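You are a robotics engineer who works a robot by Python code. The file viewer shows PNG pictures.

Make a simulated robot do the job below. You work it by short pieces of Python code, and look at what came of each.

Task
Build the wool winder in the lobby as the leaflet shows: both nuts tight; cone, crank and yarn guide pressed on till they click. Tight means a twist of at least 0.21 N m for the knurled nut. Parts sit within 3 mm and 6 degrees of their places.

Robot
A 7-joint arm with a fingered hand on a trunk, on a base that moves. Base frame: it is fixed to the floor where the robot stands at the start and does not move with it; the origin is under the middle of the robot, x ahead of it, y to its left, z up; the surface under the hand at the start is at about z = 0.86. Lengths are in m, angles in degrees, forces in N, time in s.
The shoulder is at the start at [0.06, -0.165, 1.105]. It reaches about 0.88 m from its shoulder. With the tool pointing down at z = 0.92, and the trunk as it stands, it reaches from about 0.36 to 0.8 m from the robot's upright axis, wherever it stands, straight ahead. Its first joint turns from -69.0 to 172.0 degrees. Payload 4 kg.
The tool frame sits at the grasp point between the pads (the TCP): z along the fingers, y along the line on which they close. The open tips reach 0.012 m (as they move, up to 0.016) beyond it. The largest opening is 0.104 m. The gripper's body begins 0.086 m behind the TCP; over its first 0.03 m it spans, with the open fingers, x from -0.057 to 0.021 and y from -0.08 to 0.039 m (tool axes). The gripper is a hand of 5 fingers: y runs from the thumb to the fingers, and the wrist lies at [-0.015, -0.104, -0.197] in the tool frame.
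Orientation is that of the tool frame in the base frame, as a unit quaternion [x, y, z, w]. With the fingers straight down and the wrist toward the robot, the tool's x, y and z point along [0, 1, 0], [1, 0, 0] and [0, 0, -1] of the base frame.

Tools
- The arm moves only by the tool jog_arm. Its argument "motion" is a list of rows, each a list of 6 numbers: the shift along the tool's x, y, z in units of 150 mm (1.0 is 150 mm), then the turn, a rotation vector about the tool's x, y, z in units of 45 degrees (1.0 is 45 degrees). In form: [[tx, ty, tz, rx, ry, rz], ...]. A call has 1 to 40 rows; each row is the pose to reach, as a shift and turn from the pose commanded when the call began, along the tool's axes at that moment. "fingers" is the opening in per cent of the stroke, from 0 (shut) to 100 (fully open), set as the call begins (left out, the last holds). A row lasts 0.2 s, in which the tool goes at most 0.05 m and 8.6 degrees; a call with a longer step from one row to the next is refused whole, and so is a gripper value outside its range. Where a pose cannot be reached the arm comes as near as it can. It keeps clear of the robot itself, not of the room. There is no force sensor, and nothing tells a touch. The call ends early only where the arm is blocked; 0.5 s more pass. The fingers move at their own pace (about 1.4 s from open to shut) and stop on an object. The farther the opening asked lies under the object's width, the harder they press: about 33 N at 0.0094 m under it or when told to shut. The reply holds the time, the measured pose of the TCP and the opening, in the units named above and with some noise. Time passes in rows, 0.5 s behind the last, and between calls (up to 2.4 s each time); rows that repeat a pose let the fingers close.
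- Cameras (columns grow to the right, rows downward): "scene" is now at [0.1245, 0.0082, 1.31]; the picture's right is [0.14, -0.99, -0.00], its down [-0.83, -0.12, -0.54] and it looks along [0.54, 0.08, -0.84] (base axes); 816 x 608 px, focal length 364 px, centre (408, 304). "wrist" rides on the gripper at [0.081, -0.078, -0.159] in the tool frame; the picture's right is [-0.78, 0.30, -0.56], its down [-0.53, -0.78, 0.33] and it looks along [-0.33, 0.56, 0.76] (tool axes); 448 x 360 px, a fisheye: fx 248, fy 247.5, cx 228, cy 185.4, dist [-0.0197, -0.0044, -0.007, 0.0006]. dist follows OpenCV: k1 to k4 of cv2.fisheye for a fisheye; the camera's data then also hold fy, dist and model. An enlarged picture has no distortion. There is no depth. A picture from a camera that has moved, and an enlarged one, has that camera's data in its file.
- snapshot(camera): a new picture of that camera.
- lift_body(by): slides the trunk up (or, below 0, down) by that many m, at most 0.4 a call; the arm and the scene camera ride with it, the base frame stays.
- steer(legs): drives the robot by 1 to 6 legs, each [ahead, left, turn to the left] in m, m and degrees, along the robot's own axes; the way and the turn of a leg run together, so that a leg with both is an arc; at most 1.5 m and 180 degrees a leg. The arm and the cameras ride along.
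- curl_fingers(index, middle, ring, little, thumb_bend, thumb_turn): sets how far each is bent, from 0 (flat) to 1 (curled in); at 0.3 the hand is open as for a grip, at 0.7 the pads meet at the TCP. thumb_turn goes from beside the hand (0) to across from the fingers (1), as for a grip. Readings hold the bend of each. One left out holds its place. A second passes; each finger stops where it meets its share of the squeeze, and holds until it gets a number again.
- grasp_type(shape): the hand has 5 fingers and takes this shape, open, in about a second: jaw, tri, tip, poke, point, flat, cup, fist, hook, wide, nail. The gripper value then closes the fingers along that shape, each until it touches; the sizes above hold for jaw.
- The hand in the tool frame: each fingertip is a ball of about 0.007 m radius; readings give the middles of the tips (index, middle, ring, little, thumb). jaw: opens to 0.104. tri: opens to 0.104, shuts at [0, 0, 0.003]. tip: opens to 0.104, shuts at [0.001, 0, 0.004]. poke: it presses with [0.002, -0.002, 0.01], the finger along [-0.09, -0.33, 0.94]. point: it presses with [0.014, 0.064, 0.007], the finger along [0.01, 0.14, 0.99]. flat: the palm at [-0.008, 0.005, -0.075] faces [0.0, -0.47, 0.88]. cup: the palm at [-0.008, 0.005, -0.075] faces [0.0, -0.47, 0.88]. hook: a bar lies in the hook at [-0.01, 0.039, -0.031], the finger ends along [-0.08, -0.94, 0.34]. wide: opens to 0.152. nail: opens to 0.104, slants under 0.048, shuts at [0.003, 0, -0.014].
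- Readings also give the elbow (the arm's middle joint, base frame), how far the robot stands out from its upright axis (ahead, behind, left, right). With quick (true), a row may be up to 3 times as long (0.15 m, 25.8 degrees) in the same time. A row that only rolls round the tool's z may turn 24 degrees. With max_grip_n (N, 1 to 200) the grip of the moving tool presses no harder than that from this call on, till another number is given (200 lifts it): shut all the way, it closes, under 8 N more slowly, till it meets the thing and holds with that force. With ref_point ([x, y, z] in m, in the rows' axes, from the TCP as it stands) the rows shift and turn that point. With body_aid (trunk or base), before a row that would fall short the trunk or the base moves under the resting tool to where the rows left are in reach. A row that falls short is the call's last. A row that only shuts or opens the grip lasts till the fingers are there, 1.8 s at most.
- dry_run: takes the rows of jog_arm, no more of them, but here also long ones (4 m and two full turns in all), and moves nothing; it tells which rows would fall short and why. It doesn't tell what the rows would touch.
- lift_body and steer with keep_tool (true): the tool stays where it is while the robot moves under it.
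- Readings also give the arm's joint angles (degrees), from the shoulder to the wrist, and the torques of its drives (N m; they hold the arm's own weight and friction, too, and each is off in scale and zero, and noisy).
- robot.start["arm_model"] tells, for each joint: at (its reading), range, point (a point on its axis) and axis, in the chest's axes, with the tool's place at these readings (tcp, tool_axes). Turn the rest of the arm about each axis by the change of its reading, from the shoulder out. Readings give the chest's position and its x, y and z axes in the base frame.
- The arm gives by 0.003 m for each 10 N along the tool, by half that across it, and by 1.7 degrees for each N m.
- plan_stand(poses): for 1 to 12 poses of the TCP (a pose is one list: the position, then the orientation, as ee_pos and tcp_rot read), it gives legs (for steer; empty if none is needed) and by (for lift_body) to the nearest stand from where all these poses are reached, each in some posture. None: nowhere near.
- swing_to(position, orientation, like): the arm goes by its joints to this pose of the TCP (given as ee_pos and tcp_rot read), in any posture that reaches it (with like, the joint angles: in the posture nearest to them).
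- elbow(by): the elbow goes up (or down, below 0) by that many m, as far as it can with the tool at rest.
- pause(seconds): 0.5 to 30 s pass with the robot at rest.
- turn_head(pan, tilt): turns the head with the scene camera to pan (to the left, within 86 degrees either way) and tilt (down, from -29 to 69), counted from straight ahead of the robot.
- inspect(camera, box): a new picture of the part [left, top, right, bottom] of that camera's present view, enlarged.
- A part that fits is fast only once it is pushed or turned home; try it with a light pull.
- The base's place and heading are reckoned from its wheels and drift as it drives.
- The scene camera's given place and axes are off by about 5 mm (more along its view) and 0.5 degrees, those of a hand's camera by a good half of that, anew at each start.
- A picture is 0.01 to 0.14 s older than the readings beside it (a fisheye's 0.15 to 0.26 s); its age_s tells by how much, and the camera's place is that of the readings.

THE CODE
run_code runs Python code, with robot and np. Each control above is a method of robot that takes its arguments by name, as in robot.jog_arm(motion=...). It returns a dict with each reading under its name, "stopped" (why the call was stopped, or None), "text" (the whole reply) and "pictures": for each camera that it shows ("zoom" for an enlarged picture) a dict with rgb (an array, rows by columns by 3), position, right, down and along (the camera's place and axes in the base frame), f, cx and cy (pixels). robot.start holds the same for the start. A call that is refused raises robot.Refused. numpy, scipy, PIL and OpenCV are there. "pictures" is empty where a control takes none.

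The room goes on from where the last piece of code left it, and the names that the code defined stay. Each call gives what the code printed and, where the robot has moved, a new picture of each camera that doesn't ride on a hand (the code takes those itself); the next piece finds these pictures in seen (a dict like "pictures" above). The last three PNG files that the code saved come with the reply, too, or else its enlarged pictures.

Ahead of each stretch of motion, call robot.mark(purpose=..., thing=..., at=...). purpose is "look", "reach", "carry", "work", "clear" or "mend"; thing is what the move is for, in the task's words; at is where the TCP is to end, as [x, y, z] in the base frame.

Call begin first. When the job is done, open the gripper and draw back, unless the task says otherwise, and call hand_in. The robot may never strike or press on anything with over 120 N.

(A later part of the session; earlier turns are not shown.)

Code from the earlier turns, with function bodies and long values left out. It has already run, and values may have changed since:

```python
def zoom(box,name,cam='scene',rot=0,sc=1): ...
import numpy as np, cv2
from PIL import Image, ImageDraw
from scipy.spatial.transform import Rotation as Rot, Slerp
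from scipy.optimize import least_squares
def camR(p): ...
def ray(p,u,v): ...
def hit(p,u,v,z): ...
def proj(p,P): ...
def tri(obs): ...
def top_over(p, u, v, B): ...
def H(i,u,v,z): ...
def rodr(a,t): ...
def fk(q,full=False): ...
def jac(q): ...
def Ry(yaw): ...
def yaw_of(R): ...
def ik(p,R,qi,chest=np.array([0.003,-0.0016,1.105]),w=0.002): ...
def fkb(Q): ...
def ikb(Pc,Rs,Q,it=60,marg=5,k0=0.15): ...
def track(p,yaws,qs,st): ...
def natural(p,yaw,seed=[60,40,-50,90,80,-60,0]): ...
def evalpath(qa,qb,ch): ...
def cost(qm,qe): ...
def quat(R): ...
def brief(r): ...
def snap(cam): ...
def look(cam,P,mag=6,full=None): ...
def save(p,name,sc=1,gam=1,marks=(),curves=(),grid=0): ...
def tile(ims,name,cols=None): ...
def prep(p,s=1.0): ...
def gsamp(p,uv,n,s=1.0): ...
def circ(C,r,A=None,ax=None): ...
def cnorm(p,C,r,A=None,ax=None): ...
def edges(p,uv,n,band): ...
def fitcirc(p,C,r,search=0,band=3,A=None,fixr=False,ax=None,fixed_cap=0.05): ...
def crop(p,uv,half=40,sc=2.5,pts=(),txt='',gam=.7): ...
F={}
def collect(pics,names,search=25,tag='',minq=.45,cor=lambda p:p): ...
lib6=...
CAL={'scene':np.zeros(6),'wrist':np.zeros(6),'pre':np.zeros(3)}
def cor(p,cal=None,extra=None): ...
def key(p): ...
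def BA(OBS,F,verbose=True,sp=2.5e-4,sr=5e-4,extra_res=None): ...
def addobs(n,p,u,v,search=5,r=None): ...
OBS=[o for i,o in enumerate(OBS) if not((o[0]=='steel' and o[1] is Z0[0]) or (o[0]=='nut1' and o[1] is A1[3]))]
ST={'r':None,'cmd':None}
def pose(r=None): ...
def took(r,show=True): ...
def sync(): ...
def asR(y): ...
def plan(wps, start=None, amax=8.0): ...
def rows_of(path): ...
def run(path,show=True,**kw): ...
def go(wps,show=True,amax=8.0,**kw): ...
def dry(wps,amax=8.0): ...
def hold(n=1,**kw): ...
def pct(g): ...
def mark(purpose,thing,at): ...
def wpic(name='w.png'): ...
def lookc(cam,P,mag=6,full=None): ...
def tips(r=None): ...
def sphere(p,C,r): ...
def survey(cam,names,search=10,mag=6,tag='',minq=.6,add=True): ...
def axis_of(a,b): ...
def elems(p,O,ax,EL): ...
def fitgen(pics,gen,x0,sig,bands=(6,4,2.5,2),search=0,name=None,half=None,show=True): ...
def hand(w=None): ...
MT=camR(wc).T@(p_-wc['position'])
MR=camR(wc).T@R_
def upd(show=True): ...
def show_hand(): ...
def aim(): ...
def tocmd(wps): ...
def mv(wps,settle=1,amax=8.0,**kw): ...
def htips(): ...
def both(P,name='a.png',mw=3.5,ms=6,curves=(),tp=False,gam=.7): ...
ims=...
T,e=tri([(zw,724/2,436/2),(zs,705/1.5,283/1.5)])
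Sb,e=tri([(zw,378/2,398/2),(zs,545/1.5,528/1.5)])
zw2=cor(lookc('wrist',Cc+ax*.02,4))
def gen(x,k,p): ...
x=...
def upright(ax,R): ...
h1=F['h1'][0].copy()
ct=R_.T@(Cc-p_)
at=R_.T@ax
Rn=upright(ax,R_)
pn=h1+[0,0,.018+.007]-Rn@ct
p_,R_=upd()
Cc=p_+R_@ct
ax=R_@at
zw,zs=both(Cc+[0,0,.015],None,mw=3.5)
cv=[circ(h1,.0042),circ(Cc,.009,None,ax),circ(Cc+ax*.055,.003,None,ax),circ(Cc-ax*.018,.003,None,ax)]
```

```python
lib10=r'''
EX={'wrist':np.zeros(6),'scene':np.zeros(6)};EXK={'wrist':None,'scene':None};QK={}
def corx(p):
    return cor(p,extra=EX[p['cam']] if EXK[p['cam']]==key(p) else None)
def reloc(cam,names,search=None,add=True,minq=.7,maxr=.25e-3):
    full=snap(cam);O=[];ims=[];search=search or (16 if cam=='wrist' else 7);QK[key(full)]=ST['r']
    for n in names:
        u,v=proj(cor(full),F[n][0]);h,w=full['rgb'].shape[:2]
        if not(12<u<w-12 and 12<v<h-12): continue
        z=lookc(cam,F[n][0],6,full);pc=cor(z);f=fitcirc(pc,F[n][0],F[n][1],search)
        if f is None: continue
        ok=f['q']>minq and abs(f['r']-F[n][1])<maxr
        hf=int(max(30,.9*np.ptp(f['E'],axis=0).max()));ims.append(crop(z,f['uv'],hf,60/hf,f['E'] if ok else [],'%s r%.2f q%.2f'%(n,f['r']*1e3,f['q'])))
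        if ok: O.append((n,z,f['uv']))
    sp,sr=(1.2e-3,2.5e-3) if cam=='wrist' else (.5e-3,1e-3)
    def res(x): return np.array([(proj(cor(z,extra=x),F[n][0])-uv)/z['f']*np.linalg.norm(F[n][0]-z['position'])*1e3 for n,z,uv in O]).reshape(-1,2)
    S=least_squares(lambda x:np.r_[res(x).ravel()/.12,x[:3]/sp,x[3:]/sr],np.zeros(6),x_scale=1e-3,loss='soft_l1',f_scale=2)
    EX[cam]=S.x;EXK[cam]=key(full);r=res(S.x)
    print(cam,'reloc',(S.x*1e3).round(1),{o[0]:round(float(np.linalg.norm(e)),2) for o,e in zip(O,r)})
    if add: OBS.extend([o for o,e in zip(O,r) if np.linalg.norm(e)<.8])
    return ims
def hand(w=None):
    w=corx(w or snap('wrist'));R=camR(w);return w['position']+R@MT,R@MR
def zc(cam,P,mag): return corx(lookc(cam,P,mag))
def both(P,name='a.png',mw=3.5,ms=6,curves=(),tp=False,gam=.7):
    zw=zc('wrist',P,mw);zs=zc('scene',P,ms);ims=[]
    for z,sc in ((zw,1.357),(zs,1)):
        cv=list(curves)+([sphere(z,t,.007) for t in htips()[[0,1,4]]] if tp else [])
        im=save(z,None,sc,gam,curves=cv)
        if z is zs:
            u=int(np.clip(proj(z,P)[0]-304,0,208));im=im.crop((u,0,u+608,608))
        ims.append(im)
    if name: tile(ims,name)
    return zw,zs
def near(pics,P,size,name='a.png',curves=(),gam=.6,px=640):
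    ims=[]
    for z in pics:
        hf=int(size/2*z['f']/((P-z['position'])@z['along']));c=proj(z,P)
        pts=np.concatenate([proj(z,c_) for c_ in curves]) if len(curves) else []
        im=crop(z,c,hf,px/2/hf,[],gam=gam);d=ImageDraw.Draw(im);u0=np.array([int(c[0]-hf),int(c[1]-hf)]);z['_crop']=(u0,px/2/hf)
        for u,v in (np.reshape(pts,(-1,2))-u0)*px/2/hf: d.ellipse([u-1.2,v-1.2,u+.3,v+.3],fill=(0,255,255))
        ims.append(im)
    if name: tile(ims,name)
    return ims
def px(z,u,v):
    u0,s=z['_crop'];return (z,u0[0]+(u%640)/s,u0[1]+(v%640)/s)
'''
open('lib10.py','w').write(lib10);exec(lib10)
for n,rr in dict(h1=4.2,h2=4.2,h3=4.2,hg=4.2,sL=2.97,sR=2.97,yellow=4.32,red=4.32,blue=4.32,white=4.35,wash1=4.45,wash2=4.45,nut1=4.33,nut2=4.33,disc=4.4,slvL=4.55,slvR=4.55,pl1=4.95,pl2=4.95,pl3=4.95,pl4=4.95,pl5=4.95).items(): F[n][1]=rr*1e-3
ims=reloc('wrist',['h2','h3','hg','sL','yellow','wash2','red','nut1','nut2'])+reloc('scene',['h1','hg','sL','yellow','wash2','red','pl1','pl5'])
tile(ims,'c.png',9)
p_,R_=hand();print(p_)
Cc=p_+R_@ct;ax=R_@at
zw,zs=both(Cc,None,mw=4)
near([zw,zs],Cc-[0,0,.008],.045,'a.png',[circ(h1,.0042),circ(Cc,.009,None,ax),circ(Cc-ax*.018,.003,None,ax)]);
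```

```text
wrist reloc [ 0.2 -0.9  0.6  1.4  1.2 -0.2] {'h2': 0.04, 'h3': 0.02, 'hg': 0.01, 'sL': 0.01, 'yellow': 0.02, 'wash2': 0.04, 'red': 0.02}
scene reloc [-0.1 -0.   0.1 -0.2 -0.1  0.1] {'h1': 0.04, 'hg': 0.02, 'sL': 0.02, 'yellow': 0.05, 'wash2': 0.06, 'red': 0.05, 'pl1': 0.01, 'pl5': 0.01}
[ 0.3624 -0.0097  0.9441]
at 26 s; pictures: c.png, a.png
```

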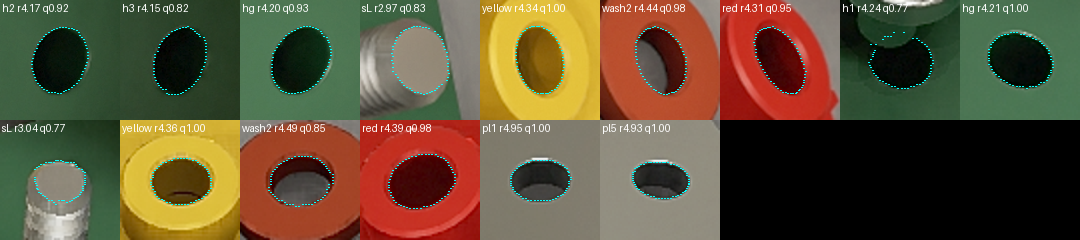

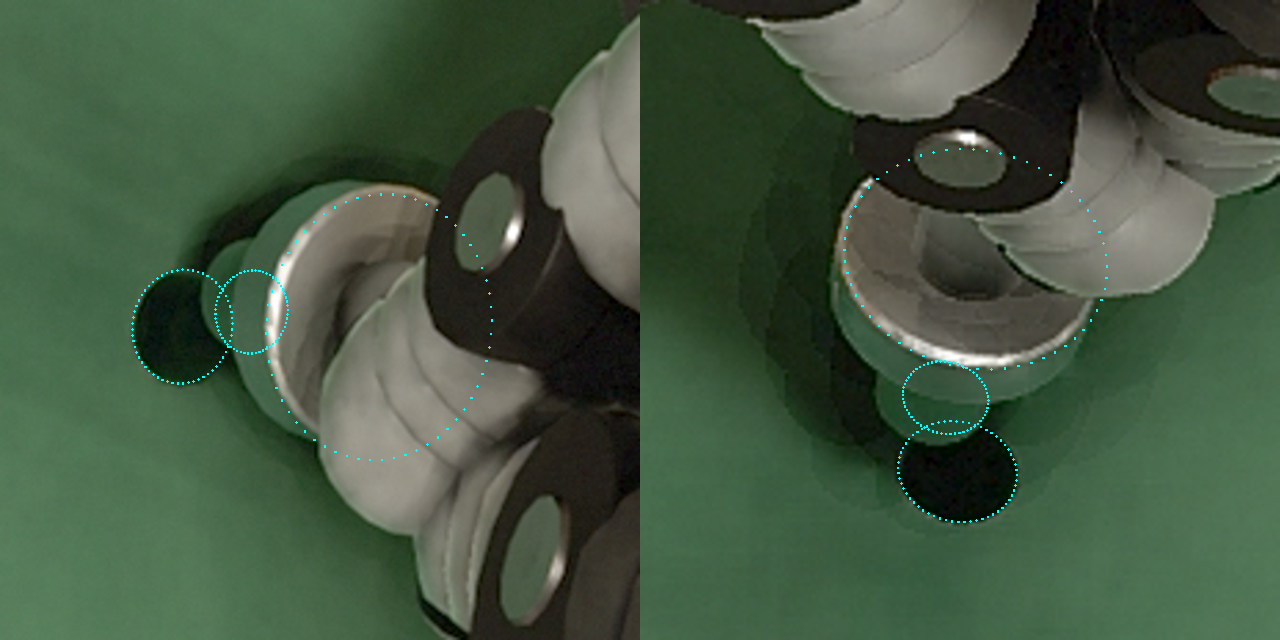

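```python
def gen(x,k,p):
    O=x[:3];a=axis_of(x[3],x[4])
    if k==0: EL=[('c',x[5],x[8],0,75),('c',x[5]-.0003,0,-95,30),('c',.003,x[6],180,90),('c',.004,x[7],0,60),('l',.004,.036,.052,(-1,))]
    else: EL=[('c',x[5],x[8],0,80),('l',x[5],-.004,-.001,(-1,)),('c',.003,x[6],180,80),('l',.004,.042,.052),('c',.004,x[7],-10,70)]
    return elems(p,O,a,EL)
x,_=fitgen([zw,zs],gen,[*(Cc+[.0003,.0005,0]),0,0,.009,.055,-.018,-.0045],[.002]*3+[.05,.05,.0005,.002,.003,.001],bands=(4,3,2,2),name='a.png')
ax=axis_of(x[3],x[4]);tip=x[:3]+ax*x[7];print('tip-hole',(tip-h1)*1e3,'lean deg',x[3:5]*57.3)
```

```text
fit [ 0.3695 -0.0023  0.9139 -0.0111 -0.0092  0.0088  0.0546 -0.0178 -0.0043] sd [0.19 0.11 0.5  5.61 3.2  0.06 0.59 0.5  0.45] q [np.float64(0.53), np.float64(0.65)]
tip-hole [ 0.5344  2.7128 10.338 ] lean deg [-0.6366 -0.5262]
at 26 s; pictures: a.png
```

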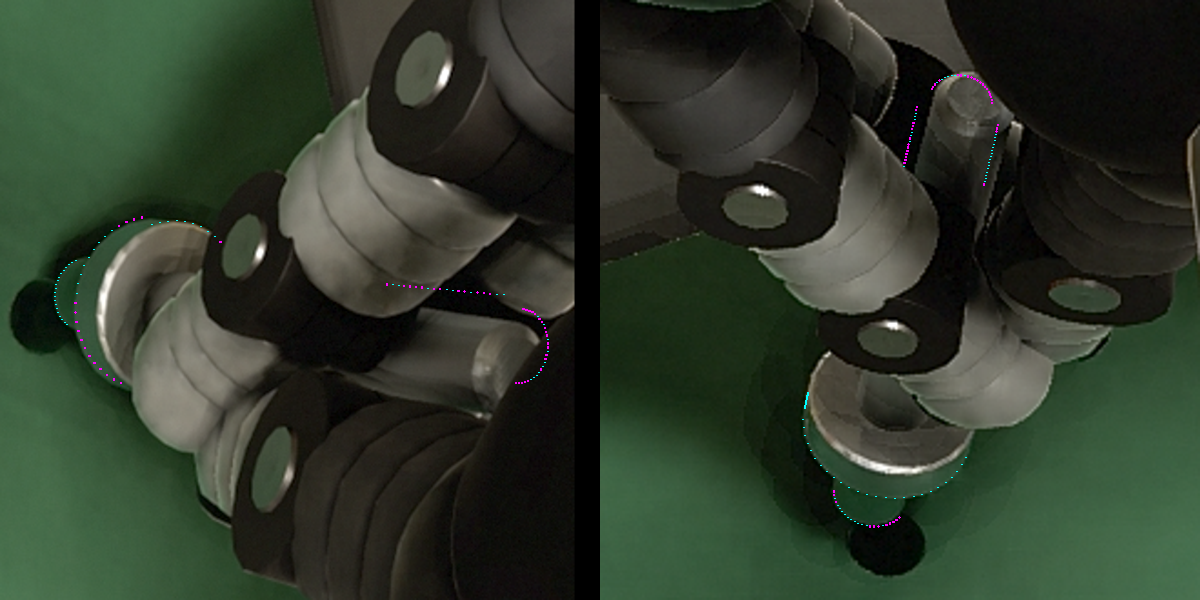

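```python
print(Cc,R_@at)
def gen(x,k,p):
    O=x[:3];a=axis_of(x[3],x[4])
    if k==0: EL=[('c',x[5],x[8],0,75),('c',x[5]-.0003,0,-95,30),('c',.004,x[7],0,60),('l',.004,.038,.052,(-1,))]
    else: EL=[('c',x[5],x[8],0,80),('l',x[5],-.004,-.001,(-1,)),('c',.003,x[6],180,80),('l',.004,.042,.052),('c',.004,x[7],-10,70)]
    return elems(p,O,a,EL)
x,_=fitgen([zw,zs],gen,[*(Cc+[.0003,.0005,0]),-.02,-.03,.009,.055,-.018,-.0045],[.002,.002,.0005]+[.05,.05,.0003,.001,.002,.0005],bands=(3,3,2,2),name='a.png')
ax=axis_of(x[3],x[4]);tip=x[:3]+ax*x[7];print('tip-hole',(tip-h1)*1e3,'lean deg',x[3:5]*57.3)
```

```text
[ 0.3708 -0.0039  0.9115] [-0.0048 -0.0049  1.    ]
fit [ 0.3702 -0.003   0.912   0.009  -0.0496  0.009   0.054  -0.0165 -0.0038] sd [0.16 0.1  0.34 4.78 2.89 0.06 0.44 0.4  0.33] q [np.float64(0.85), np.float64(0.76)]
tip-hole [0.8369 2.7467 9.7712] lean deg [ 0.518  -2.8411]
at 26 s; pictures: a.png
```

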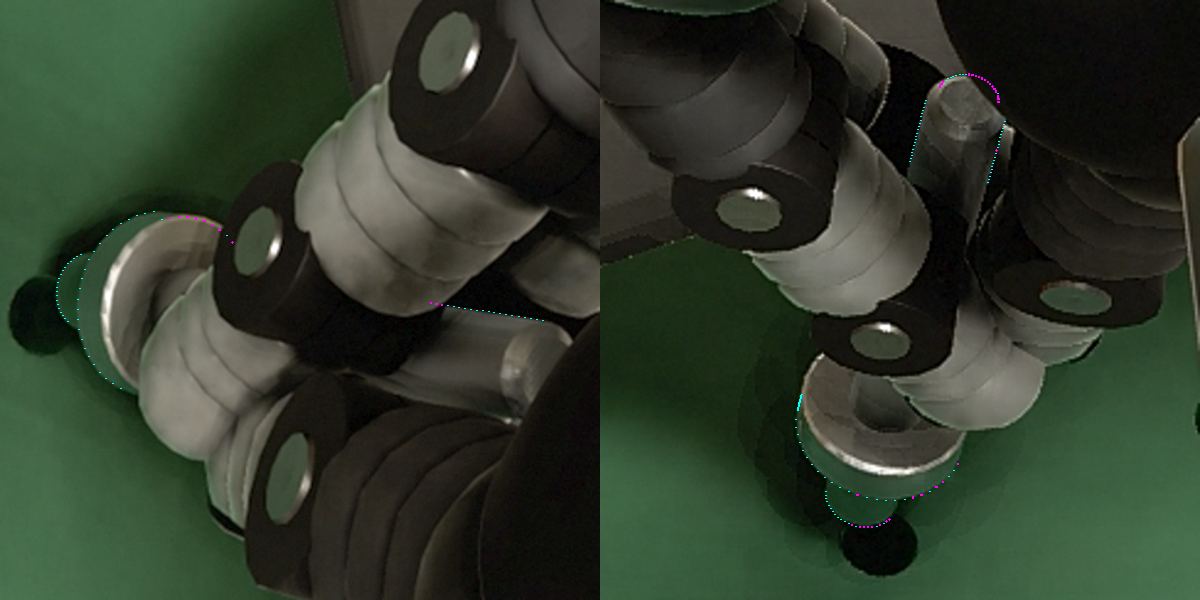

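```python
p_,R_=upd();ct=R_.T@(x[:3]-p_);at=R_.T@ax
Rn=upright(ax,R_);pn=h1+[0,0,.0165+.003]-Rn@ct
mark('carry','steel axle',pn)
mv([(pn,Rn,.004)],amax=2,settle=2)
WN=['h2','h3','hg','sL','yellow','wash2','red'];SN=['hg','sL','yellow','wash2','red','pl1','pl5']
reloc('wrist',WN);reloc('scene',SN)
p_,R_=show_hand();Cc=p_+R_@ct;ax=R_@at;print('pred',(Cc-ax*.0165-h1)*1e3,ax)
zw,zs=both(Cc,None,mw=4)
x,_=fitgen([zw,zs],gen,[*Cc,ax[0],ax[1],.009,.054,-.0165,-.0038],[.001,.001,.0005]+[.02,.02,.0001,.0003,.0003,.0002],bands=(3,3,2,2),name='a.png')
ax=axis_of(x[3],x[4]);tip=x[:3]+ax*x[7];print('tip-hole',(tip-h1)*1e3,'lean deg',x[3:5]*57.3)
near([zw,zs],h1,.035,'b.png',[circ(h1,.0042)]);
```

```text
hand [ 0.3624 -0.0097  0.9441] yaw 43.93 down [ -3.73 -16.12] off [-0.5  0.2  1.1] [ 0.18 -0.1   0.23]
t 26.6 pos [0.3614, -0.0115, 0.9363] yaw 43.3 tilt 19.59 gap 0.0 stop None 
   q [97.0, 79.3, -104.1, 136.8, 70.0, -66.2, 13.2] elbow [0.122, -0.2796, 1.1878] chest [-0.0197, 0.212, 1.1838]
wrist reloc [-0.9 -1.2  1.   0.7  1.3 -0.1] {'h2': 0.04, 'h3': 0.02, 'hg': 0.01, 'sL': 0.04, 'yellow': 0.03, 'wash2': 0.04, 'red': 0.02}
scene reloc [-0.   0.   0.  -0.2 -0.1  0.1] {'hg': 0.04, 'sL': 0.04, 'yellow': 0.04, 'wash2': 0.05, 'red': 0.07, 'pl1': 0.02, 'pl5': 0.03}
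hand [ 0.3613 -0.0097  0.9376] yaw 43.26 down [ -3.28 -18.82] vs aim [0.2 0.3 0.1] tq [7.56, -1.55, 6.55, 0.07, -0.39, 0.3, 0.0]
pred [0.1491 0.3018 3.1442] [0.0006 0.     1.    ]
fit [ 0.3685 -0.0041  0.9063 -0.0072 -0.0008  0.0089  0.0543 -0.0166 -0.0037] sd [0.17 0.1  0.3  3.41 2.12 0.05 0.26 0.21 0.16] q [np.float64(0.83), np.float64(0.82)]
tip-hole [-0.5449  0.7622  4.0728] lean deg [-0.4132 -0.0481]
at 27 s; pictures: scene, a.png, b.png
```

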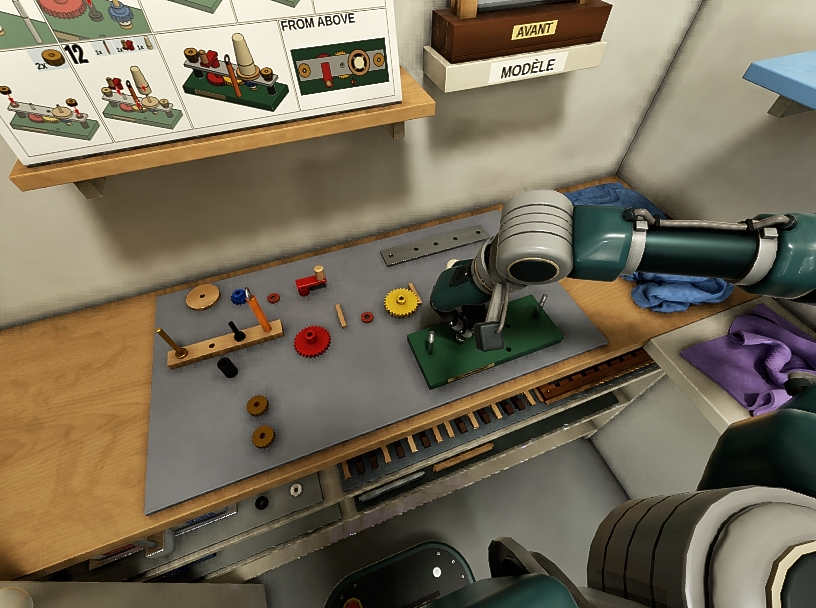

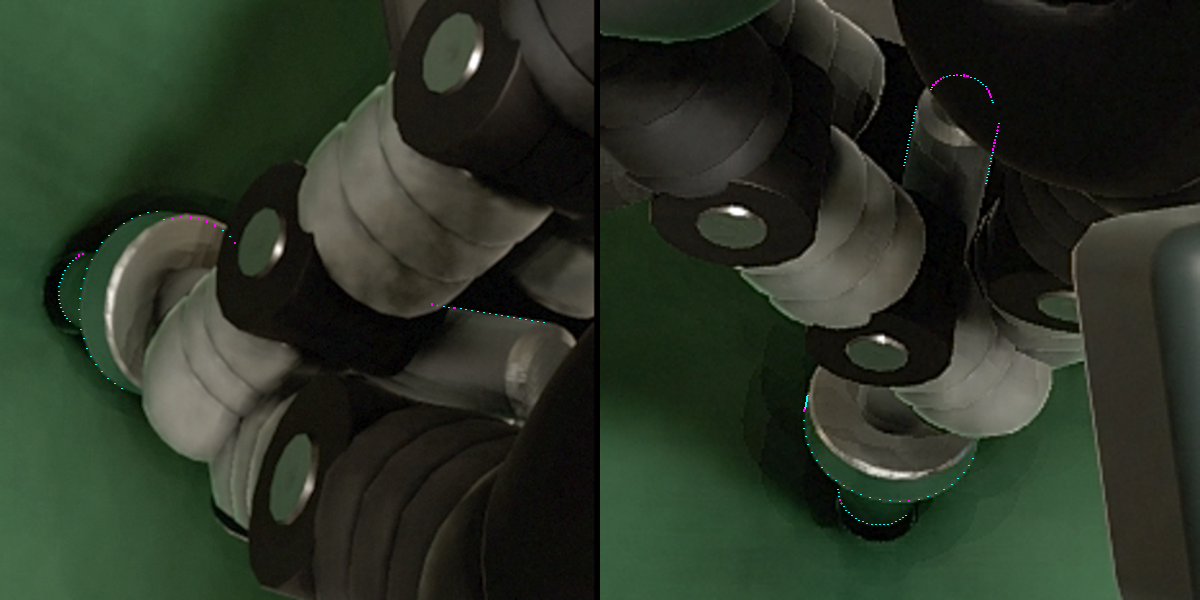

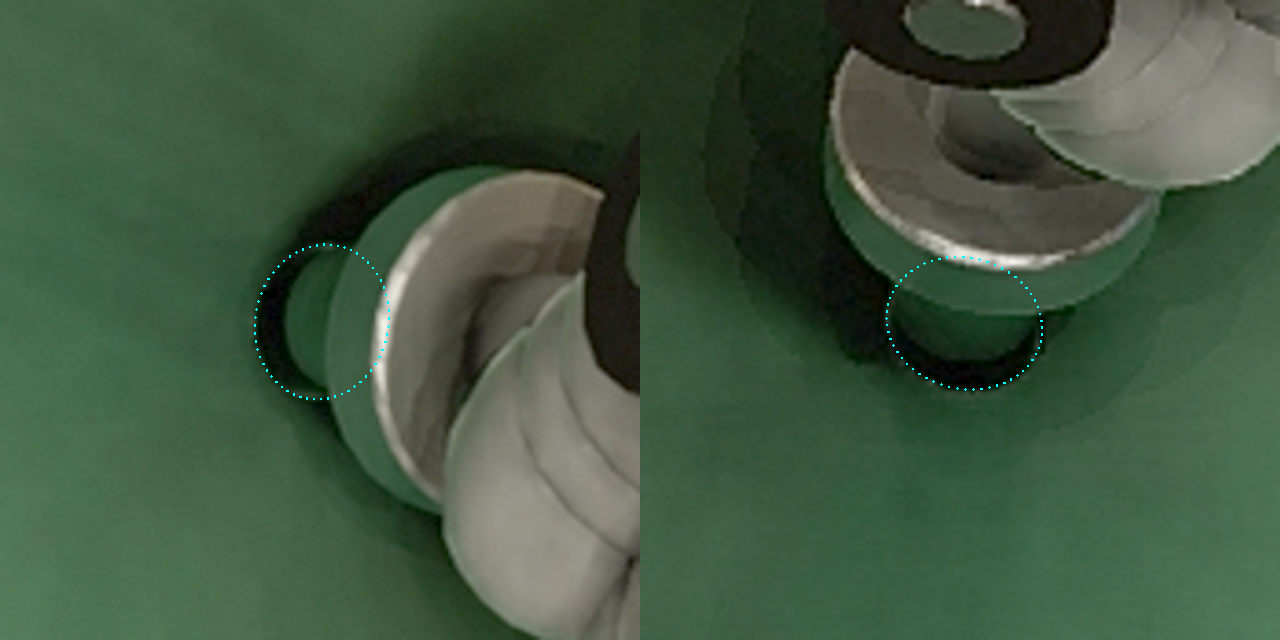

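```python
a,Ra=aim();a1=a+[.0002,-.0005,-.009]
mark('carry','steel axle',a+[0,0,-.016])
mv([(a+[.0002,-.0005,-.002],Ra,.002),(a1,Ra,.0025)],settle=1)
reloc('wrist',WN,add=False);reloc('scene',SN,add=False)
p_,R_=show_hand();Cc=p_+R_@ct;ax=R_@at;print('pred',(Cc-h1)*1e3,ST['r']['fingertips'])
zw,zs=both(Cc,None,mw=4)
near([zw,zs],h1+[0,0,.01],.045,'b.png',[circ(h1,.0042),circ(Cc,.009,None,ax)]);
```

```text
t 27.8 pos [0.3617, -0.0115, 0.9267] yaw 43.2 tilt 19.55 gap 0.0 stop None 
   q [96.2, 79.0, -106.1, 136.4, 67.6, -64.4, 13.9] elbow [0.1219, -0.2785, 1.1909] chest [-0.0189, 0.2126, 1.1876]
wrist reloc [-0.5 -0.7 -0.1 -0.6  1.  -0.5] {'h2': 0.03, 'h3': 0.07, 'hg': 0.06, 'sL': 0.02, 'yellow': 0.03, 'wash2': 0.07, 'red': 0.04}
scene reloc [ 0.   0.  -0.  -0.1 -0.1  0.1] {'hg': 0.03, 'sL': 0.02, 'yellow': 0.04, 'wash2': 0.06, 'red': 0.07, 'pl1': 0.02, 'pl5': 0.01}
hand [ 0.3616 -0.0101  0.9293] yaw 43.31 down [ -3.29 -18.84] vs aim [0.3 0.4 0.9] tq [6.82, -1.51, 6.01, 0.87, -0.58, 0.29, 0.09]
pred [ 0.4619 -0.1036 11.342 ] [[0.0067, 0.0009, 0.0043], [-0.0096, 0.0017, 0.0021], [-0.0248, -0.0033, -0.0659], [-0.0365, -0.005, -0.0709], [-0.0001, -0.0024, 0.0016]]
at 28 s; pictures: scene, b.png
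```

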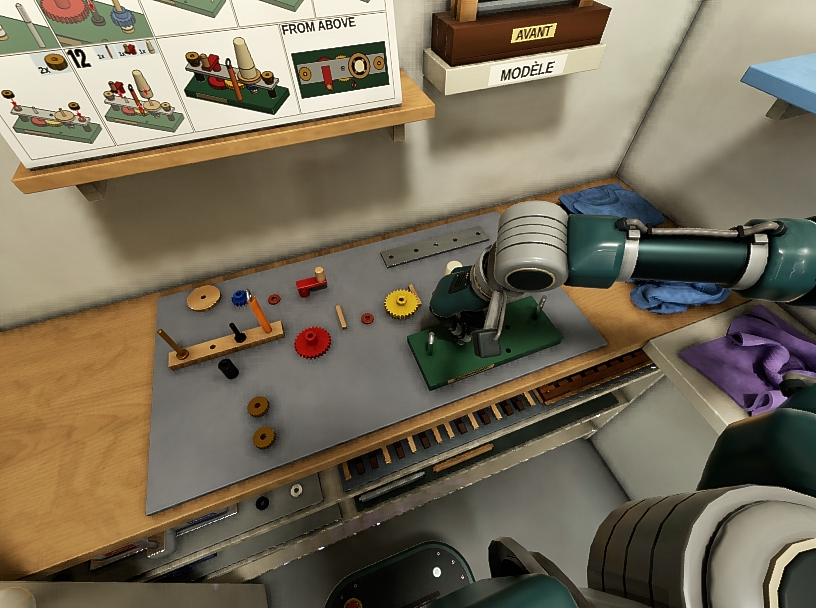

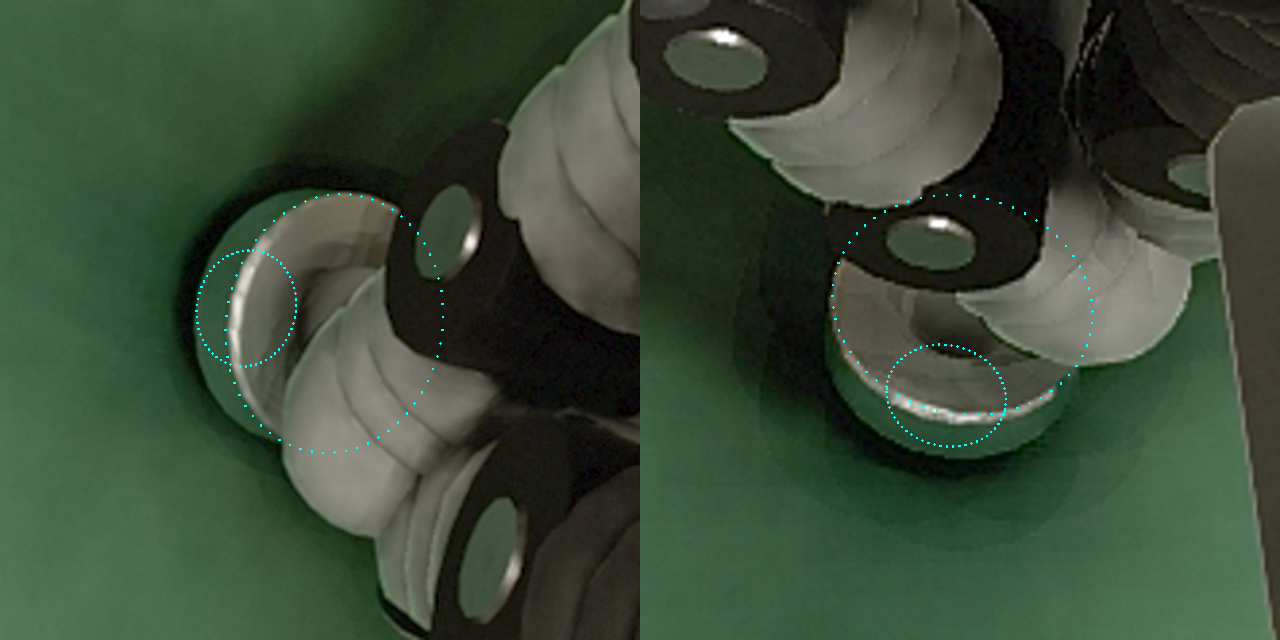

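```python
a,Ra=aim()
mark('carry','steel axle',a+[0,0,-.008])
mv([(a+[-.0002,0,-.0085],Ra,.003)],settle=0)
r=hold(1,fingers=pct(.028));print(r['fingertips'])
reloc('wrist',WN,add=False);reloc('scene',SN,add=False)
p_,R_=show_hand()
zw,zs=both(h1+[0,0,.03],'a.png',mw=3,curves=[circ(h1+[0,0,.004],.009),circ(h1+[0,0,.058],.003),circ(F['h2'][0],.0042)])
```

```text
t 28.7 pos [0.3627, -0.0113, 0.919] yaw 43.3 tilt 19.59 gap 0.0 stop None 
   q [95.0, 78.9, -106.6, 136.2, 66.1, -63.5, 14.4] elbow [0.1228, -0.2798, 1.1898] chest [-0.0191, 0.2127, 1.1876]
t 30.0 pos [0.361, -0.0116, 0.9176] yaw 43.2 tilt 19.55 gap 0.0293 stop None 
   q [95.0, 79.0, -106.7, 136.2, 66.0, -63.4, 14.4] elbow [0.1228, -0.2798, 1.1898] chest [-0.019, 0.2126, 1.1876]
[[0.0078, 0.0214, 0.0039], [-0.0094, 0.0216, 0.0034], [-0.0245, -0.0075, -0.0567], [-0.0357, -0.0079, -0.0626], [0.0001, -0.0221, 0.0033]]
wrist reloc [ 0.1 -2.5  0.4  1.4  0.5 -1.2] {'h3': 0.06, 'hg': 0.06, 'yellow': 0.04, 'wash2': 0.05}
scene reloc [ 0.1 -0.1 -0.  -0.3 -0.1  0.1] {'hg': 0.04, 'sL': 0.03, 'yellow': 0.02, 'wash2': 0.07, 'red': 0.06, 'pl1': 0.03, 'pl5': 0.03}
hand [ 0.361  -0.0103  0.9196] yaw 43.32 down [ -3.26 -18.78] vs aim [-0.   0.3 -0.4] tq [7.56, -1.54, 6.39, 0.41, -0.49, 0.33, 0.0]
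at 30 s; pictures: scene, a.png
```

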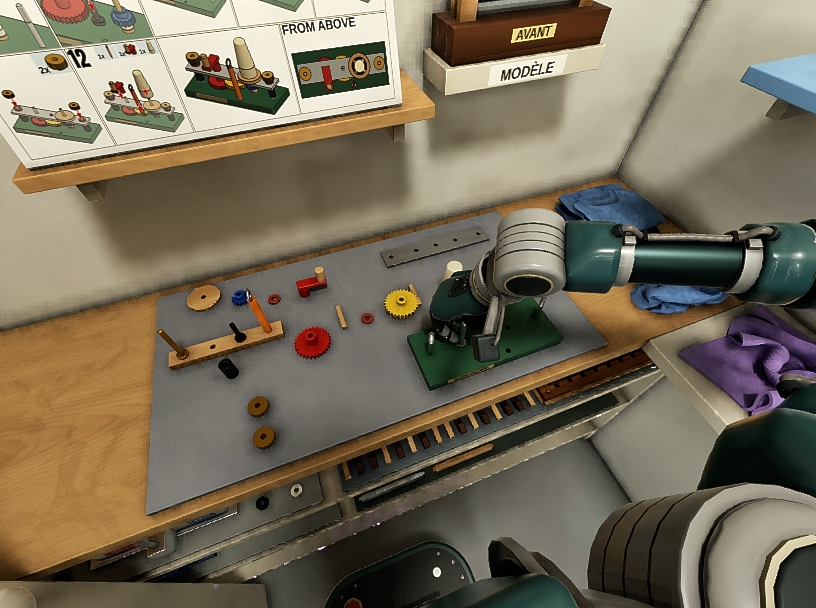

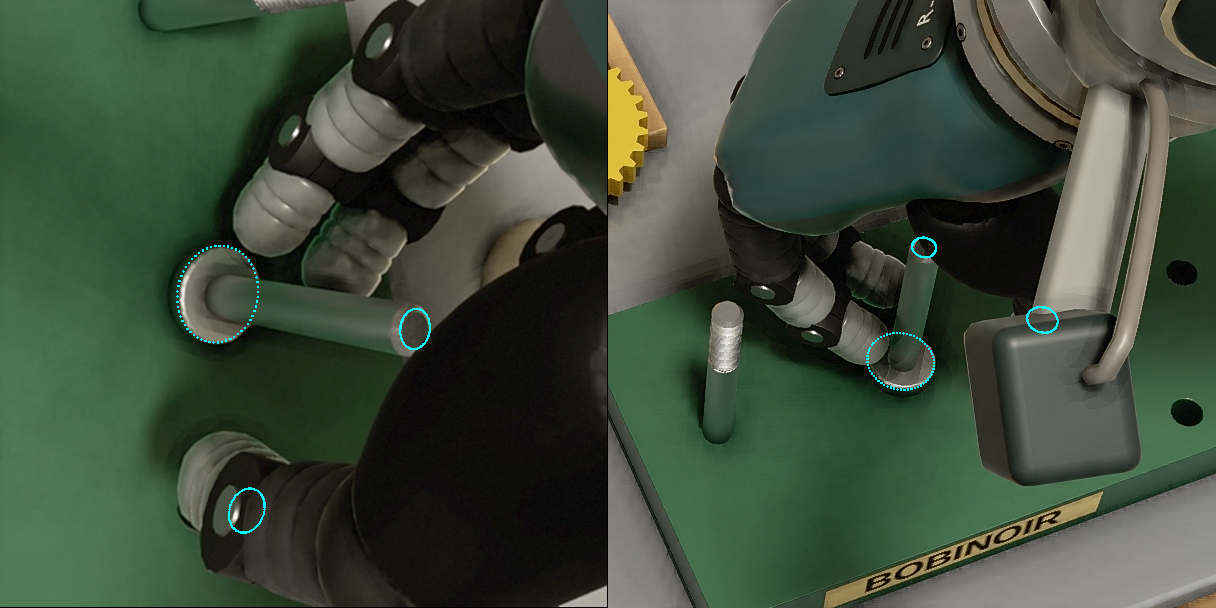

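```python
lib6=lib6.replace("(K/([sp]*3+[sr]*3)).ravel()","(K/KS).ravel()").replace("    X0=np.array(","    KS=np.array([[1e-3]*3+[1.5e-3]*3 if k[0]=='wrist' else [1.5e-4]*3+[3e-4]*3 for k in keys])\n    X0=np.array(")
_c=CAL;exec(lib6);CAL=_c
OBS=[o for o in OBS if o[0] not in('steel','brass','black','knob')]
KK=BA(OBS,F,True)
for k,v in KK.items():
    if k[0]=='wrist': print(np.round(k[1:4],3),(v*1e3).round(1))
reloc('scene',SN+['disc','blue','nut1','slvL'],add=False)
zs=zc('scene',[.505,.34,.92],6);save(zs,'a.png',1.5,.7)
```

```text
rms 0.23 scene [ 5.   0.3  1.1 -3.9 -1.4 -0.7] +- [1.2 1.5 1.8 1.7 1.6 2. ] 
 wrist [-1.   0.  -2.9  3.6 -1.5  3.7] +- [1.3 1.2 1.8 1.8 2.  1.9] pre [-1.7 -1.1  0.4] pose rms [0.27 0.19 0.44 0.34 0.33 0.42]
     blue [0.6031 0.3297 0.8851] [1.7 1.4 2.4] 3
     disc [0.6261 0.3937 0.8761] [1.8 1.6 2.5] 4
       h1 [ 0.3691 -0.0052  0.8866] [1.2 1.1 2.2] 6
       h2 [ 0.3699 -0.0491  0.8868] [1.2 1.1 2.3] 7
       h3 [ 0.3708 -0.0932  0.8867] [1.2 1.2 2.3] 7
       hg [ 0.3304 -0.072   0.8866] [1.2 1.2 2.3] 9
     nut1 [0.3754 0.3191 0.8837] [1.3 1.2 2.2] 4
     nut2 [0.3262 0.3159 0.8837] [1.2 1.2 2.2] 5
      pl1 [0.6082 0.0359 0.8743] [1.6 1.3 2.4] 6
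      pl2 [ 0.609  -0.0181  0.8744] [1.7 1.3 2.5] 3
      pl3 [ 0.6096 -0.0621  0.8745] [1.7 1.3 2.5] 4
      pl4 [ 0.6102 -0.1061  0.8746] [1.8 1.4 2.6] 3
      pl5 [ 0.6112 -0.1602  0.8744] [1.8 1.4 2.6] 5
      red [0.4629 0.2229 0.894 ] [1.3 1.2 2.2] 8
       sL [0.368  0.0488 0.9454] [1.1 1.1 2.1] 8
       sR [ 0.379  -0.1514  0.9352] [16.1  9.7 23.5] 1
     slvL [0.4507 0.3551 0.9009] [1.4 1.3 2.2] 4
     slvR [ 0.458  -0.1904  0.9006] [1.6 1.4 2.6] 2
    wash1 [0.5806 0.2727 0.8733] [1.5 1.3 2.3] 5
    wash2 [0.48   0.1227 0.873 ] [1.3 1.2 2.2] 10
    white [ 0.515  -0.1381  0.877 ] [1.6 1.3 2.5] 3
   yellow [0.4831 0.0574 0.894 ] [1.3 1.1 2.2] 9
[0.255 0.338 1.229] [-0.  -0.1  0.2 -0.2  0.2  0.4]
[ 0.257 -0.004  1.106] [ 0.2  0.5 -1.1 -0.3 -0.1 -0.7]
[0.259 0.044 1.093] [-0.6 -0.3  0.2  0.2  0.5 -0.4]
[0.261 0.036 1.102] [ 0.5 -0.1 -0.2  0.9  0.3 -0.3]
[0.373 0.112 1.349] [-0.2  0.  -0.2 -0.3 -0.3  0.6]
[0.379 0.375 1.15 ] [ 0.1  0.1  0.8 -0.  -0.7  0.8]
scene reloc [ 0.1 -0.  -0.   0.   0.   0.1] {'hg': 0.04, 'sL': 0.05, 'yellow': 0.02, 'wash2': 0.07, 'red': 0.05, 'pl1': 0.04, 'pl5': 0.03, 'disc': 0.02, 'blue': 0.04, 'nut1': 0.03, 'slvL': 0.05}
at 30 s; pictures: a.png
```

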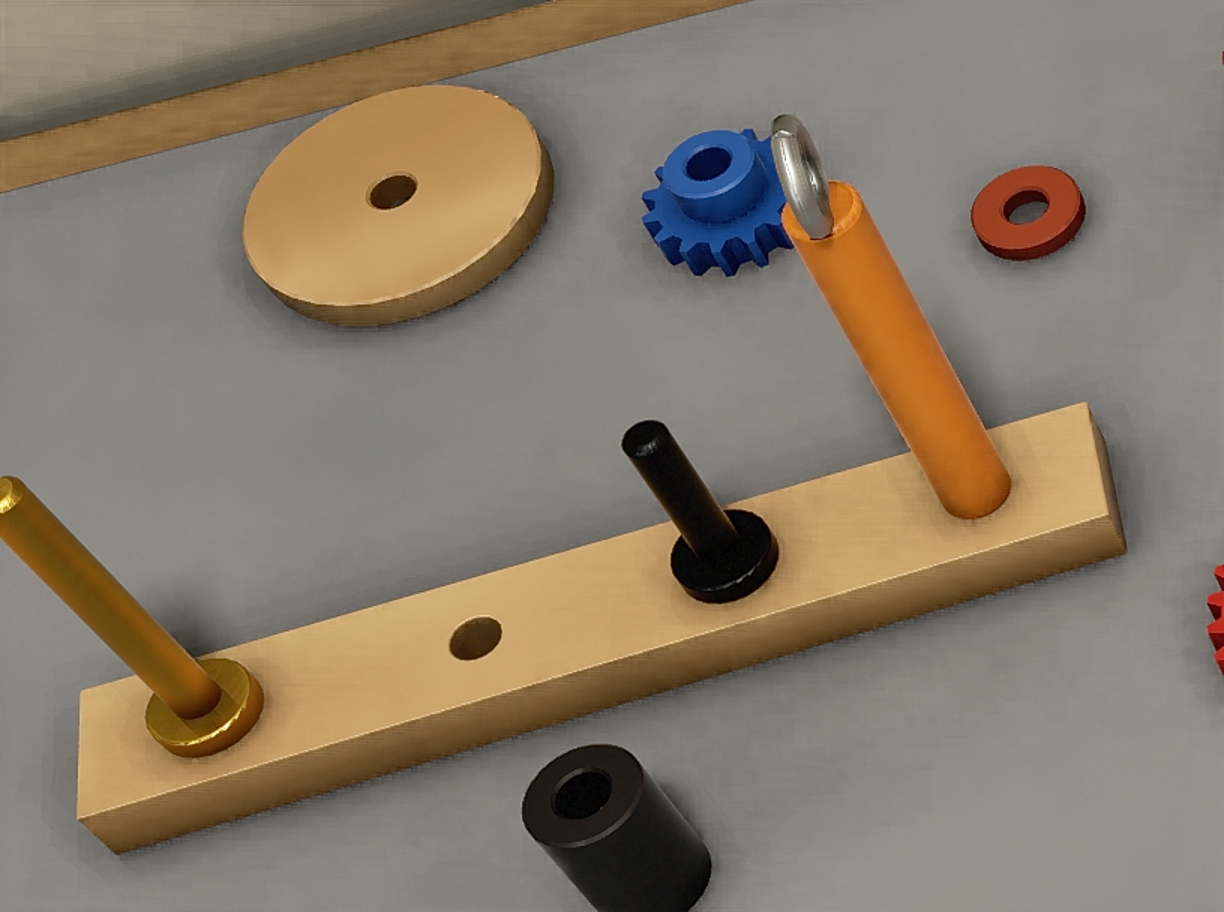

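```python
F['rk']=[hit(zs,475/1.5,638/1.5,.8835),.0043]
f=fitcirc(zs,F['rk'][0],.0043,4);print('rack hole',f['C'],f['r']);F['rk']=[f['C'],f['r']]
for n,u,v,tu,tv in (('black',724,549,644,436),('brass',204,701,5,487),('guide',977,486,822,208)):
    B=hit(zs,u/1.5,v/1.5,.8875 if n!='guide' else .8835);print(n,B,top_over(zs,tu/1.5,tv/1.5,B))
print('ring top',top_over(zs,785/1.5,120/1.5,B))
reloc('wrist',['h3','hg','yellow','wash2','red','sL'],add=False)
t=htips();zw=zc('wrist',t[0],4);zs2=zc('scene',t[0],6)
for z in (zw,zs2): pass
ims=near([zw],t[0],.05,None,[sphere(zw,k,.007) for k in t[[0,1,4]]])+near([zs2],t[0],.05,None,[sphere(zs2,k,.007) for k in t[[0,1,4]]]);tile(ims,'a.png')
print(hand()[0],pose()[0])
```

```text
rack hole [0.5032 0.3781 0.8835] 0.004554037080931163
black [0.5046 0.3329 0.8875] [0.5044 0.3333 0.9246]
brass [0.503  0.4227 0.8875] [0.5036 0.4217 0.955 ]
guide [0.506  0.2881 0.8835] [0.5059 0.2884 0.9678]
ring top [0.5063 0.2869 0.9897]
wrist reloc [ 0.4 -1.8 -0.5  0.3 -0.7 -1.4] {'h3': 0.04, 'hg': 0.04, 'yellow': 0.02, 'wash2': 0.05, 'sL': 0.03}
[ 0.3608 -0.0103  0.9209] [ 0.361  -0.0116  0.9176]
at 30 s; pictures: a.png
```

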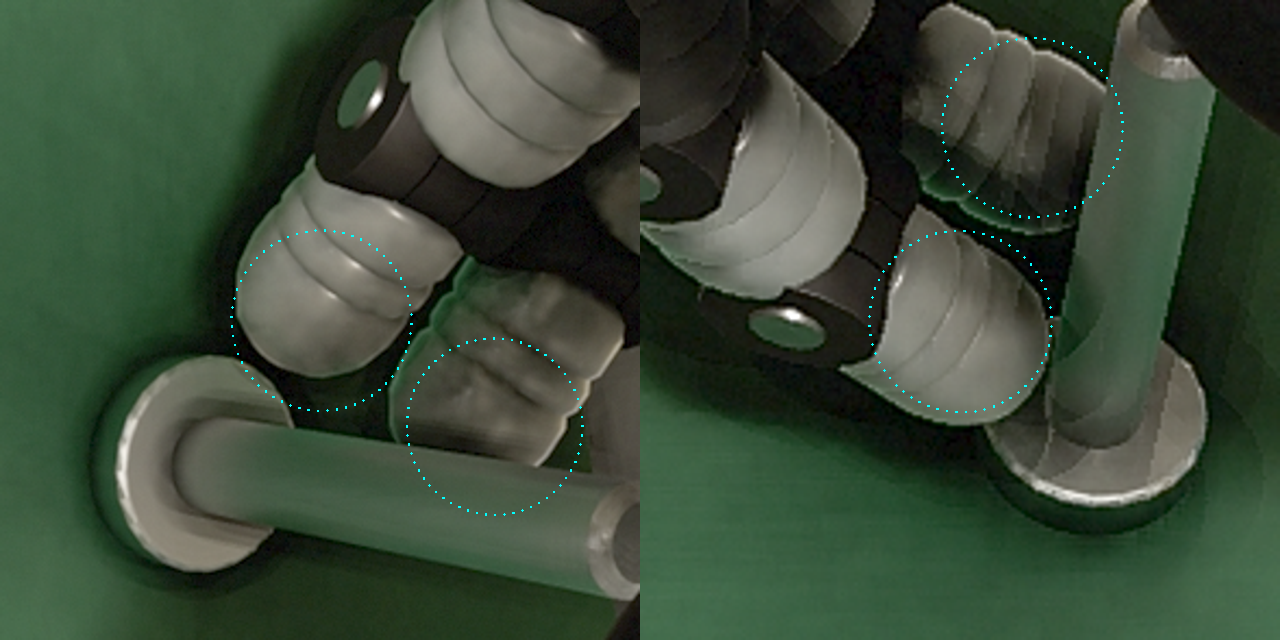

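```python
upd(False);a,Ra=aim()
mark('clear','steel axle',a+[.01,.03,.08])
mv([(a+[.003,.003,.012],Ra,.012),(a+[.003,.003,.05],Ra,.025,.012),(a+[.012,.03,.08],Rot.from_rotvec(.5*Rot.from_matrix(Ry(45)@Ra.T).as_rotvec()).as_matrix()@Ra,.04)],settle=0)
r=took(robot.grasp_type(shape='tip'),False);print(r['fingertips'])
Pb=np.array([.5045,.3331,.9246])
tg=Pb+[0,0,.028]
mark('reach','black axle',tg)
mv([([.44,.26,1.02],45,.05,.06),([.48,.345,1.0],45,.04,.02),(tg+[0,0.002,.02],45,.025,.01),(tg,45,.01)],settle=2,fingers=pct(.026))
print(ST['r']['fingertips'],ST['r']['bend'])
tile(reloc('wrist',['rk','nut1','nut2','slvL','wash1','red','disc','blue'])+reloc('scene',SN+['nut1'],add=False),'c.png',8)
upd()
zw,zs=both(Pb+[0,0,.0],tp=True,mw=3,curves=[circ(Pb,.003),circ([*Pb[:2],.8875],.009)])
```

```text
t 31.4 pos [0.3748, 0.0201, 0.9988] yaw 44.7 tilt 9.74 gap 0.0292 stop None 
   q [101.4, 79.8, -97.1, 135.3, 83.4, -64.1, 11.2] elbow [0.1166, -0.2794, 1.2001] chest [-0.0188, 0.2127, 1.1876]
[[-0.0001, 0.058, 0.0022], [-0.0089, -0.0043, -0.0439], [-0.0245, -0.0075, -0.0567], [-0.0357, -0.0079, -0.0626], [0.0007, -0.0597, 0.0018]]
t 35.0 pos [0.5058, 0.3315, 0.9492] yaw 45.1 tilt 0.11 gap 0.0227 stop None 
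   q [93.4, 22.0, -100.3, 101.8, 65.5, -51.7, 45.3] elbow [0.3613, -0.0566, 1.2016] chest [-0.0175, 0.2143, 1.1858]
[[0.0002, 0.0196, 0.004], [-0.0087, -0.0042, -0.0474], [-0.0247, -0.0063, -0.0553], [-0.0364, -0.0093, -0.0608], [-0.0007, -0.0212, 0.003]] [0.59, 0.93, 0.95, 0.96, 0.61, 1.0]
wrist reloc [-0.9 -0.2  0.5  0.9 -0.1 -0.5] {'rk': 0.19, 'nut1': 0.15, 'nut2': 0.08, 'disc': 0.09}
scene reloc [ 0.  -0.   0.1 -0.  -0.   0.1] {'hg': 0.02, 'sL': 0.01, 'yellow': 0.03, 'wash2': 0.01, 'red': 0.05, 'pl1': 0.03, 'pl5': 0.02, 'nut1': 0.03}
hand [0.5041 0.332  0.9528] yaw 44.90 down [ 0.01 -0.05] off [-1.2 -0.7  2.3] [ 0.03 -0.05  0.05]
at 35 s; pictures: scene, c.png, a.png
```

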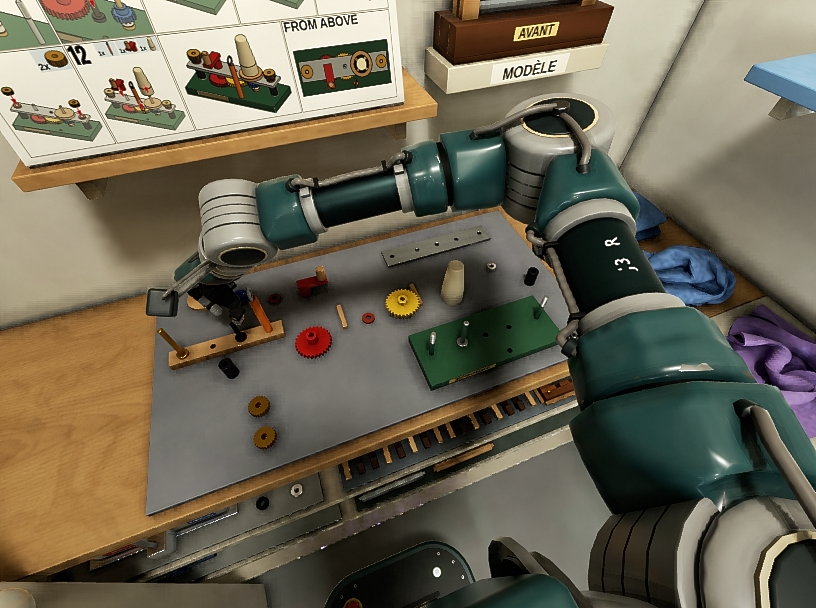

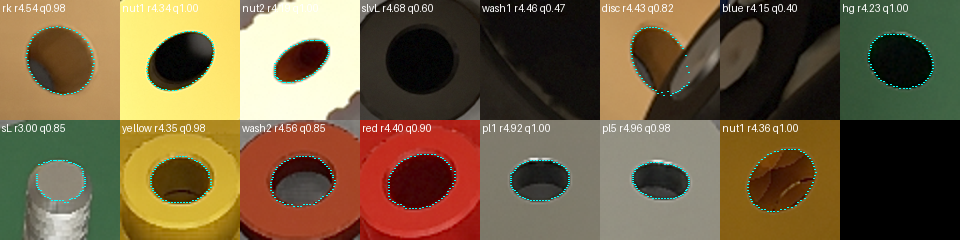

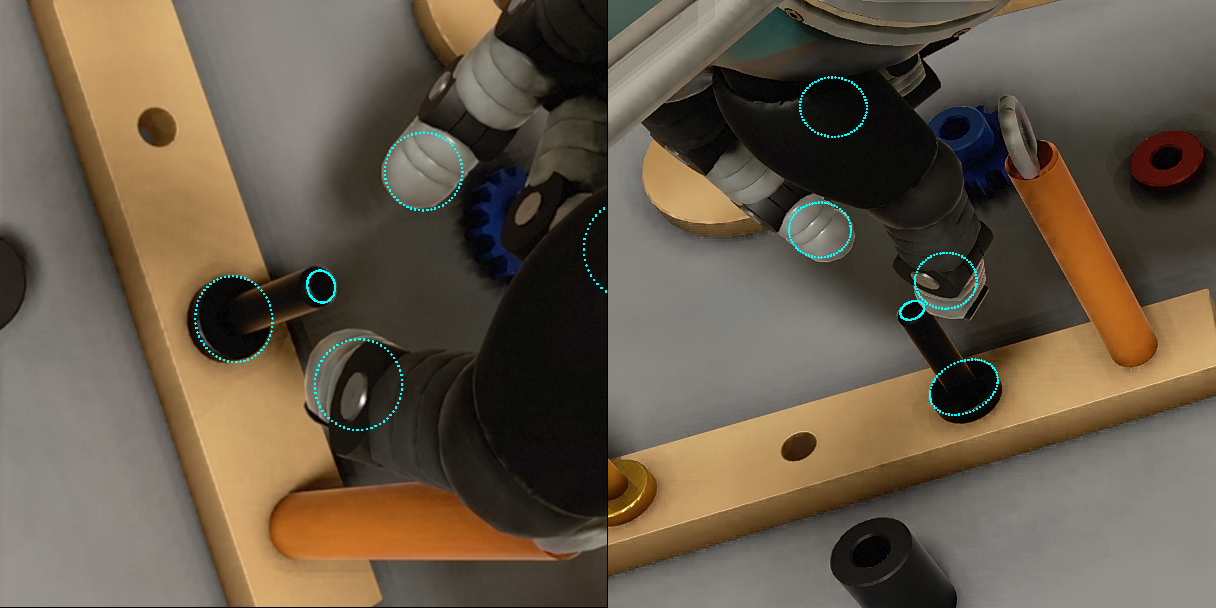

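```python
g=np.array([*Pb[:2],.919])-Ry(45)@[-.0002,0,0]
mark('reach','black axle',g)
mv([(g+[0,0,.005],45,.015),(g,45,.005)],settle=0)
r=hold(1,fingers=0,max_grip_n=10);print(r['fingertips'])
reloc('wrist',['rk','nut1','nut2','red','disc'],add=False);show_hand()
zw,zs=both(Pb,tp=True,mw=3,curves=[circ(Pb,.003),circ([*Pb[:2],.8875],.009)])
```

```text
t 35.9 pos [0.5052, 0.3337, 0.9172] yaw 45.0 tilt 0.26 gap 0.0227 stop None 
   q [91.3, 21.3, -102.8, 100.8, 62.0, -49.2, 47.2] elbow [0.3615, -0.0535, 1.1837] chest [-0.0179, 0.2154, 1.181]
t 37.4 pos [0.5053, 0.3337, 0.9172] yaw 45.0 tilt 0.11 gap 0.0 stop None 
   q [91.3, 21.3, -102.8, 100.8, 61.9, -49.2, 47.2] elbow [0.3615, -0.0535, 1.1837] chest [-0.0179, 0.2154, 1.1811]
[[0.0017, 0.0088, 0.0043], [-0.0088, -0.0046, -0.0518], [-0.0253, -0.0072, -0.0604], [-0.0345, -0.0088, -0.0654], [0.0003, -0.0078, 0.0028]]
wrist reloc [ 0.6 -0.   0.7 -1.4 -0.3  0.7] {'rk': 0.04, 'nut1': 0.07, 'nut2': 0.04}
hand [0.5046 0.3329 0.9189] yaw 44.86 down [ 0.  -0.1] vs aim [ 0.2 -0.3 -0.1] tq [16.29, -0.32, 7.79, -0.15, -0.62, 0.46, 0.02]
at 37 s; pictures: scene, a.png
```

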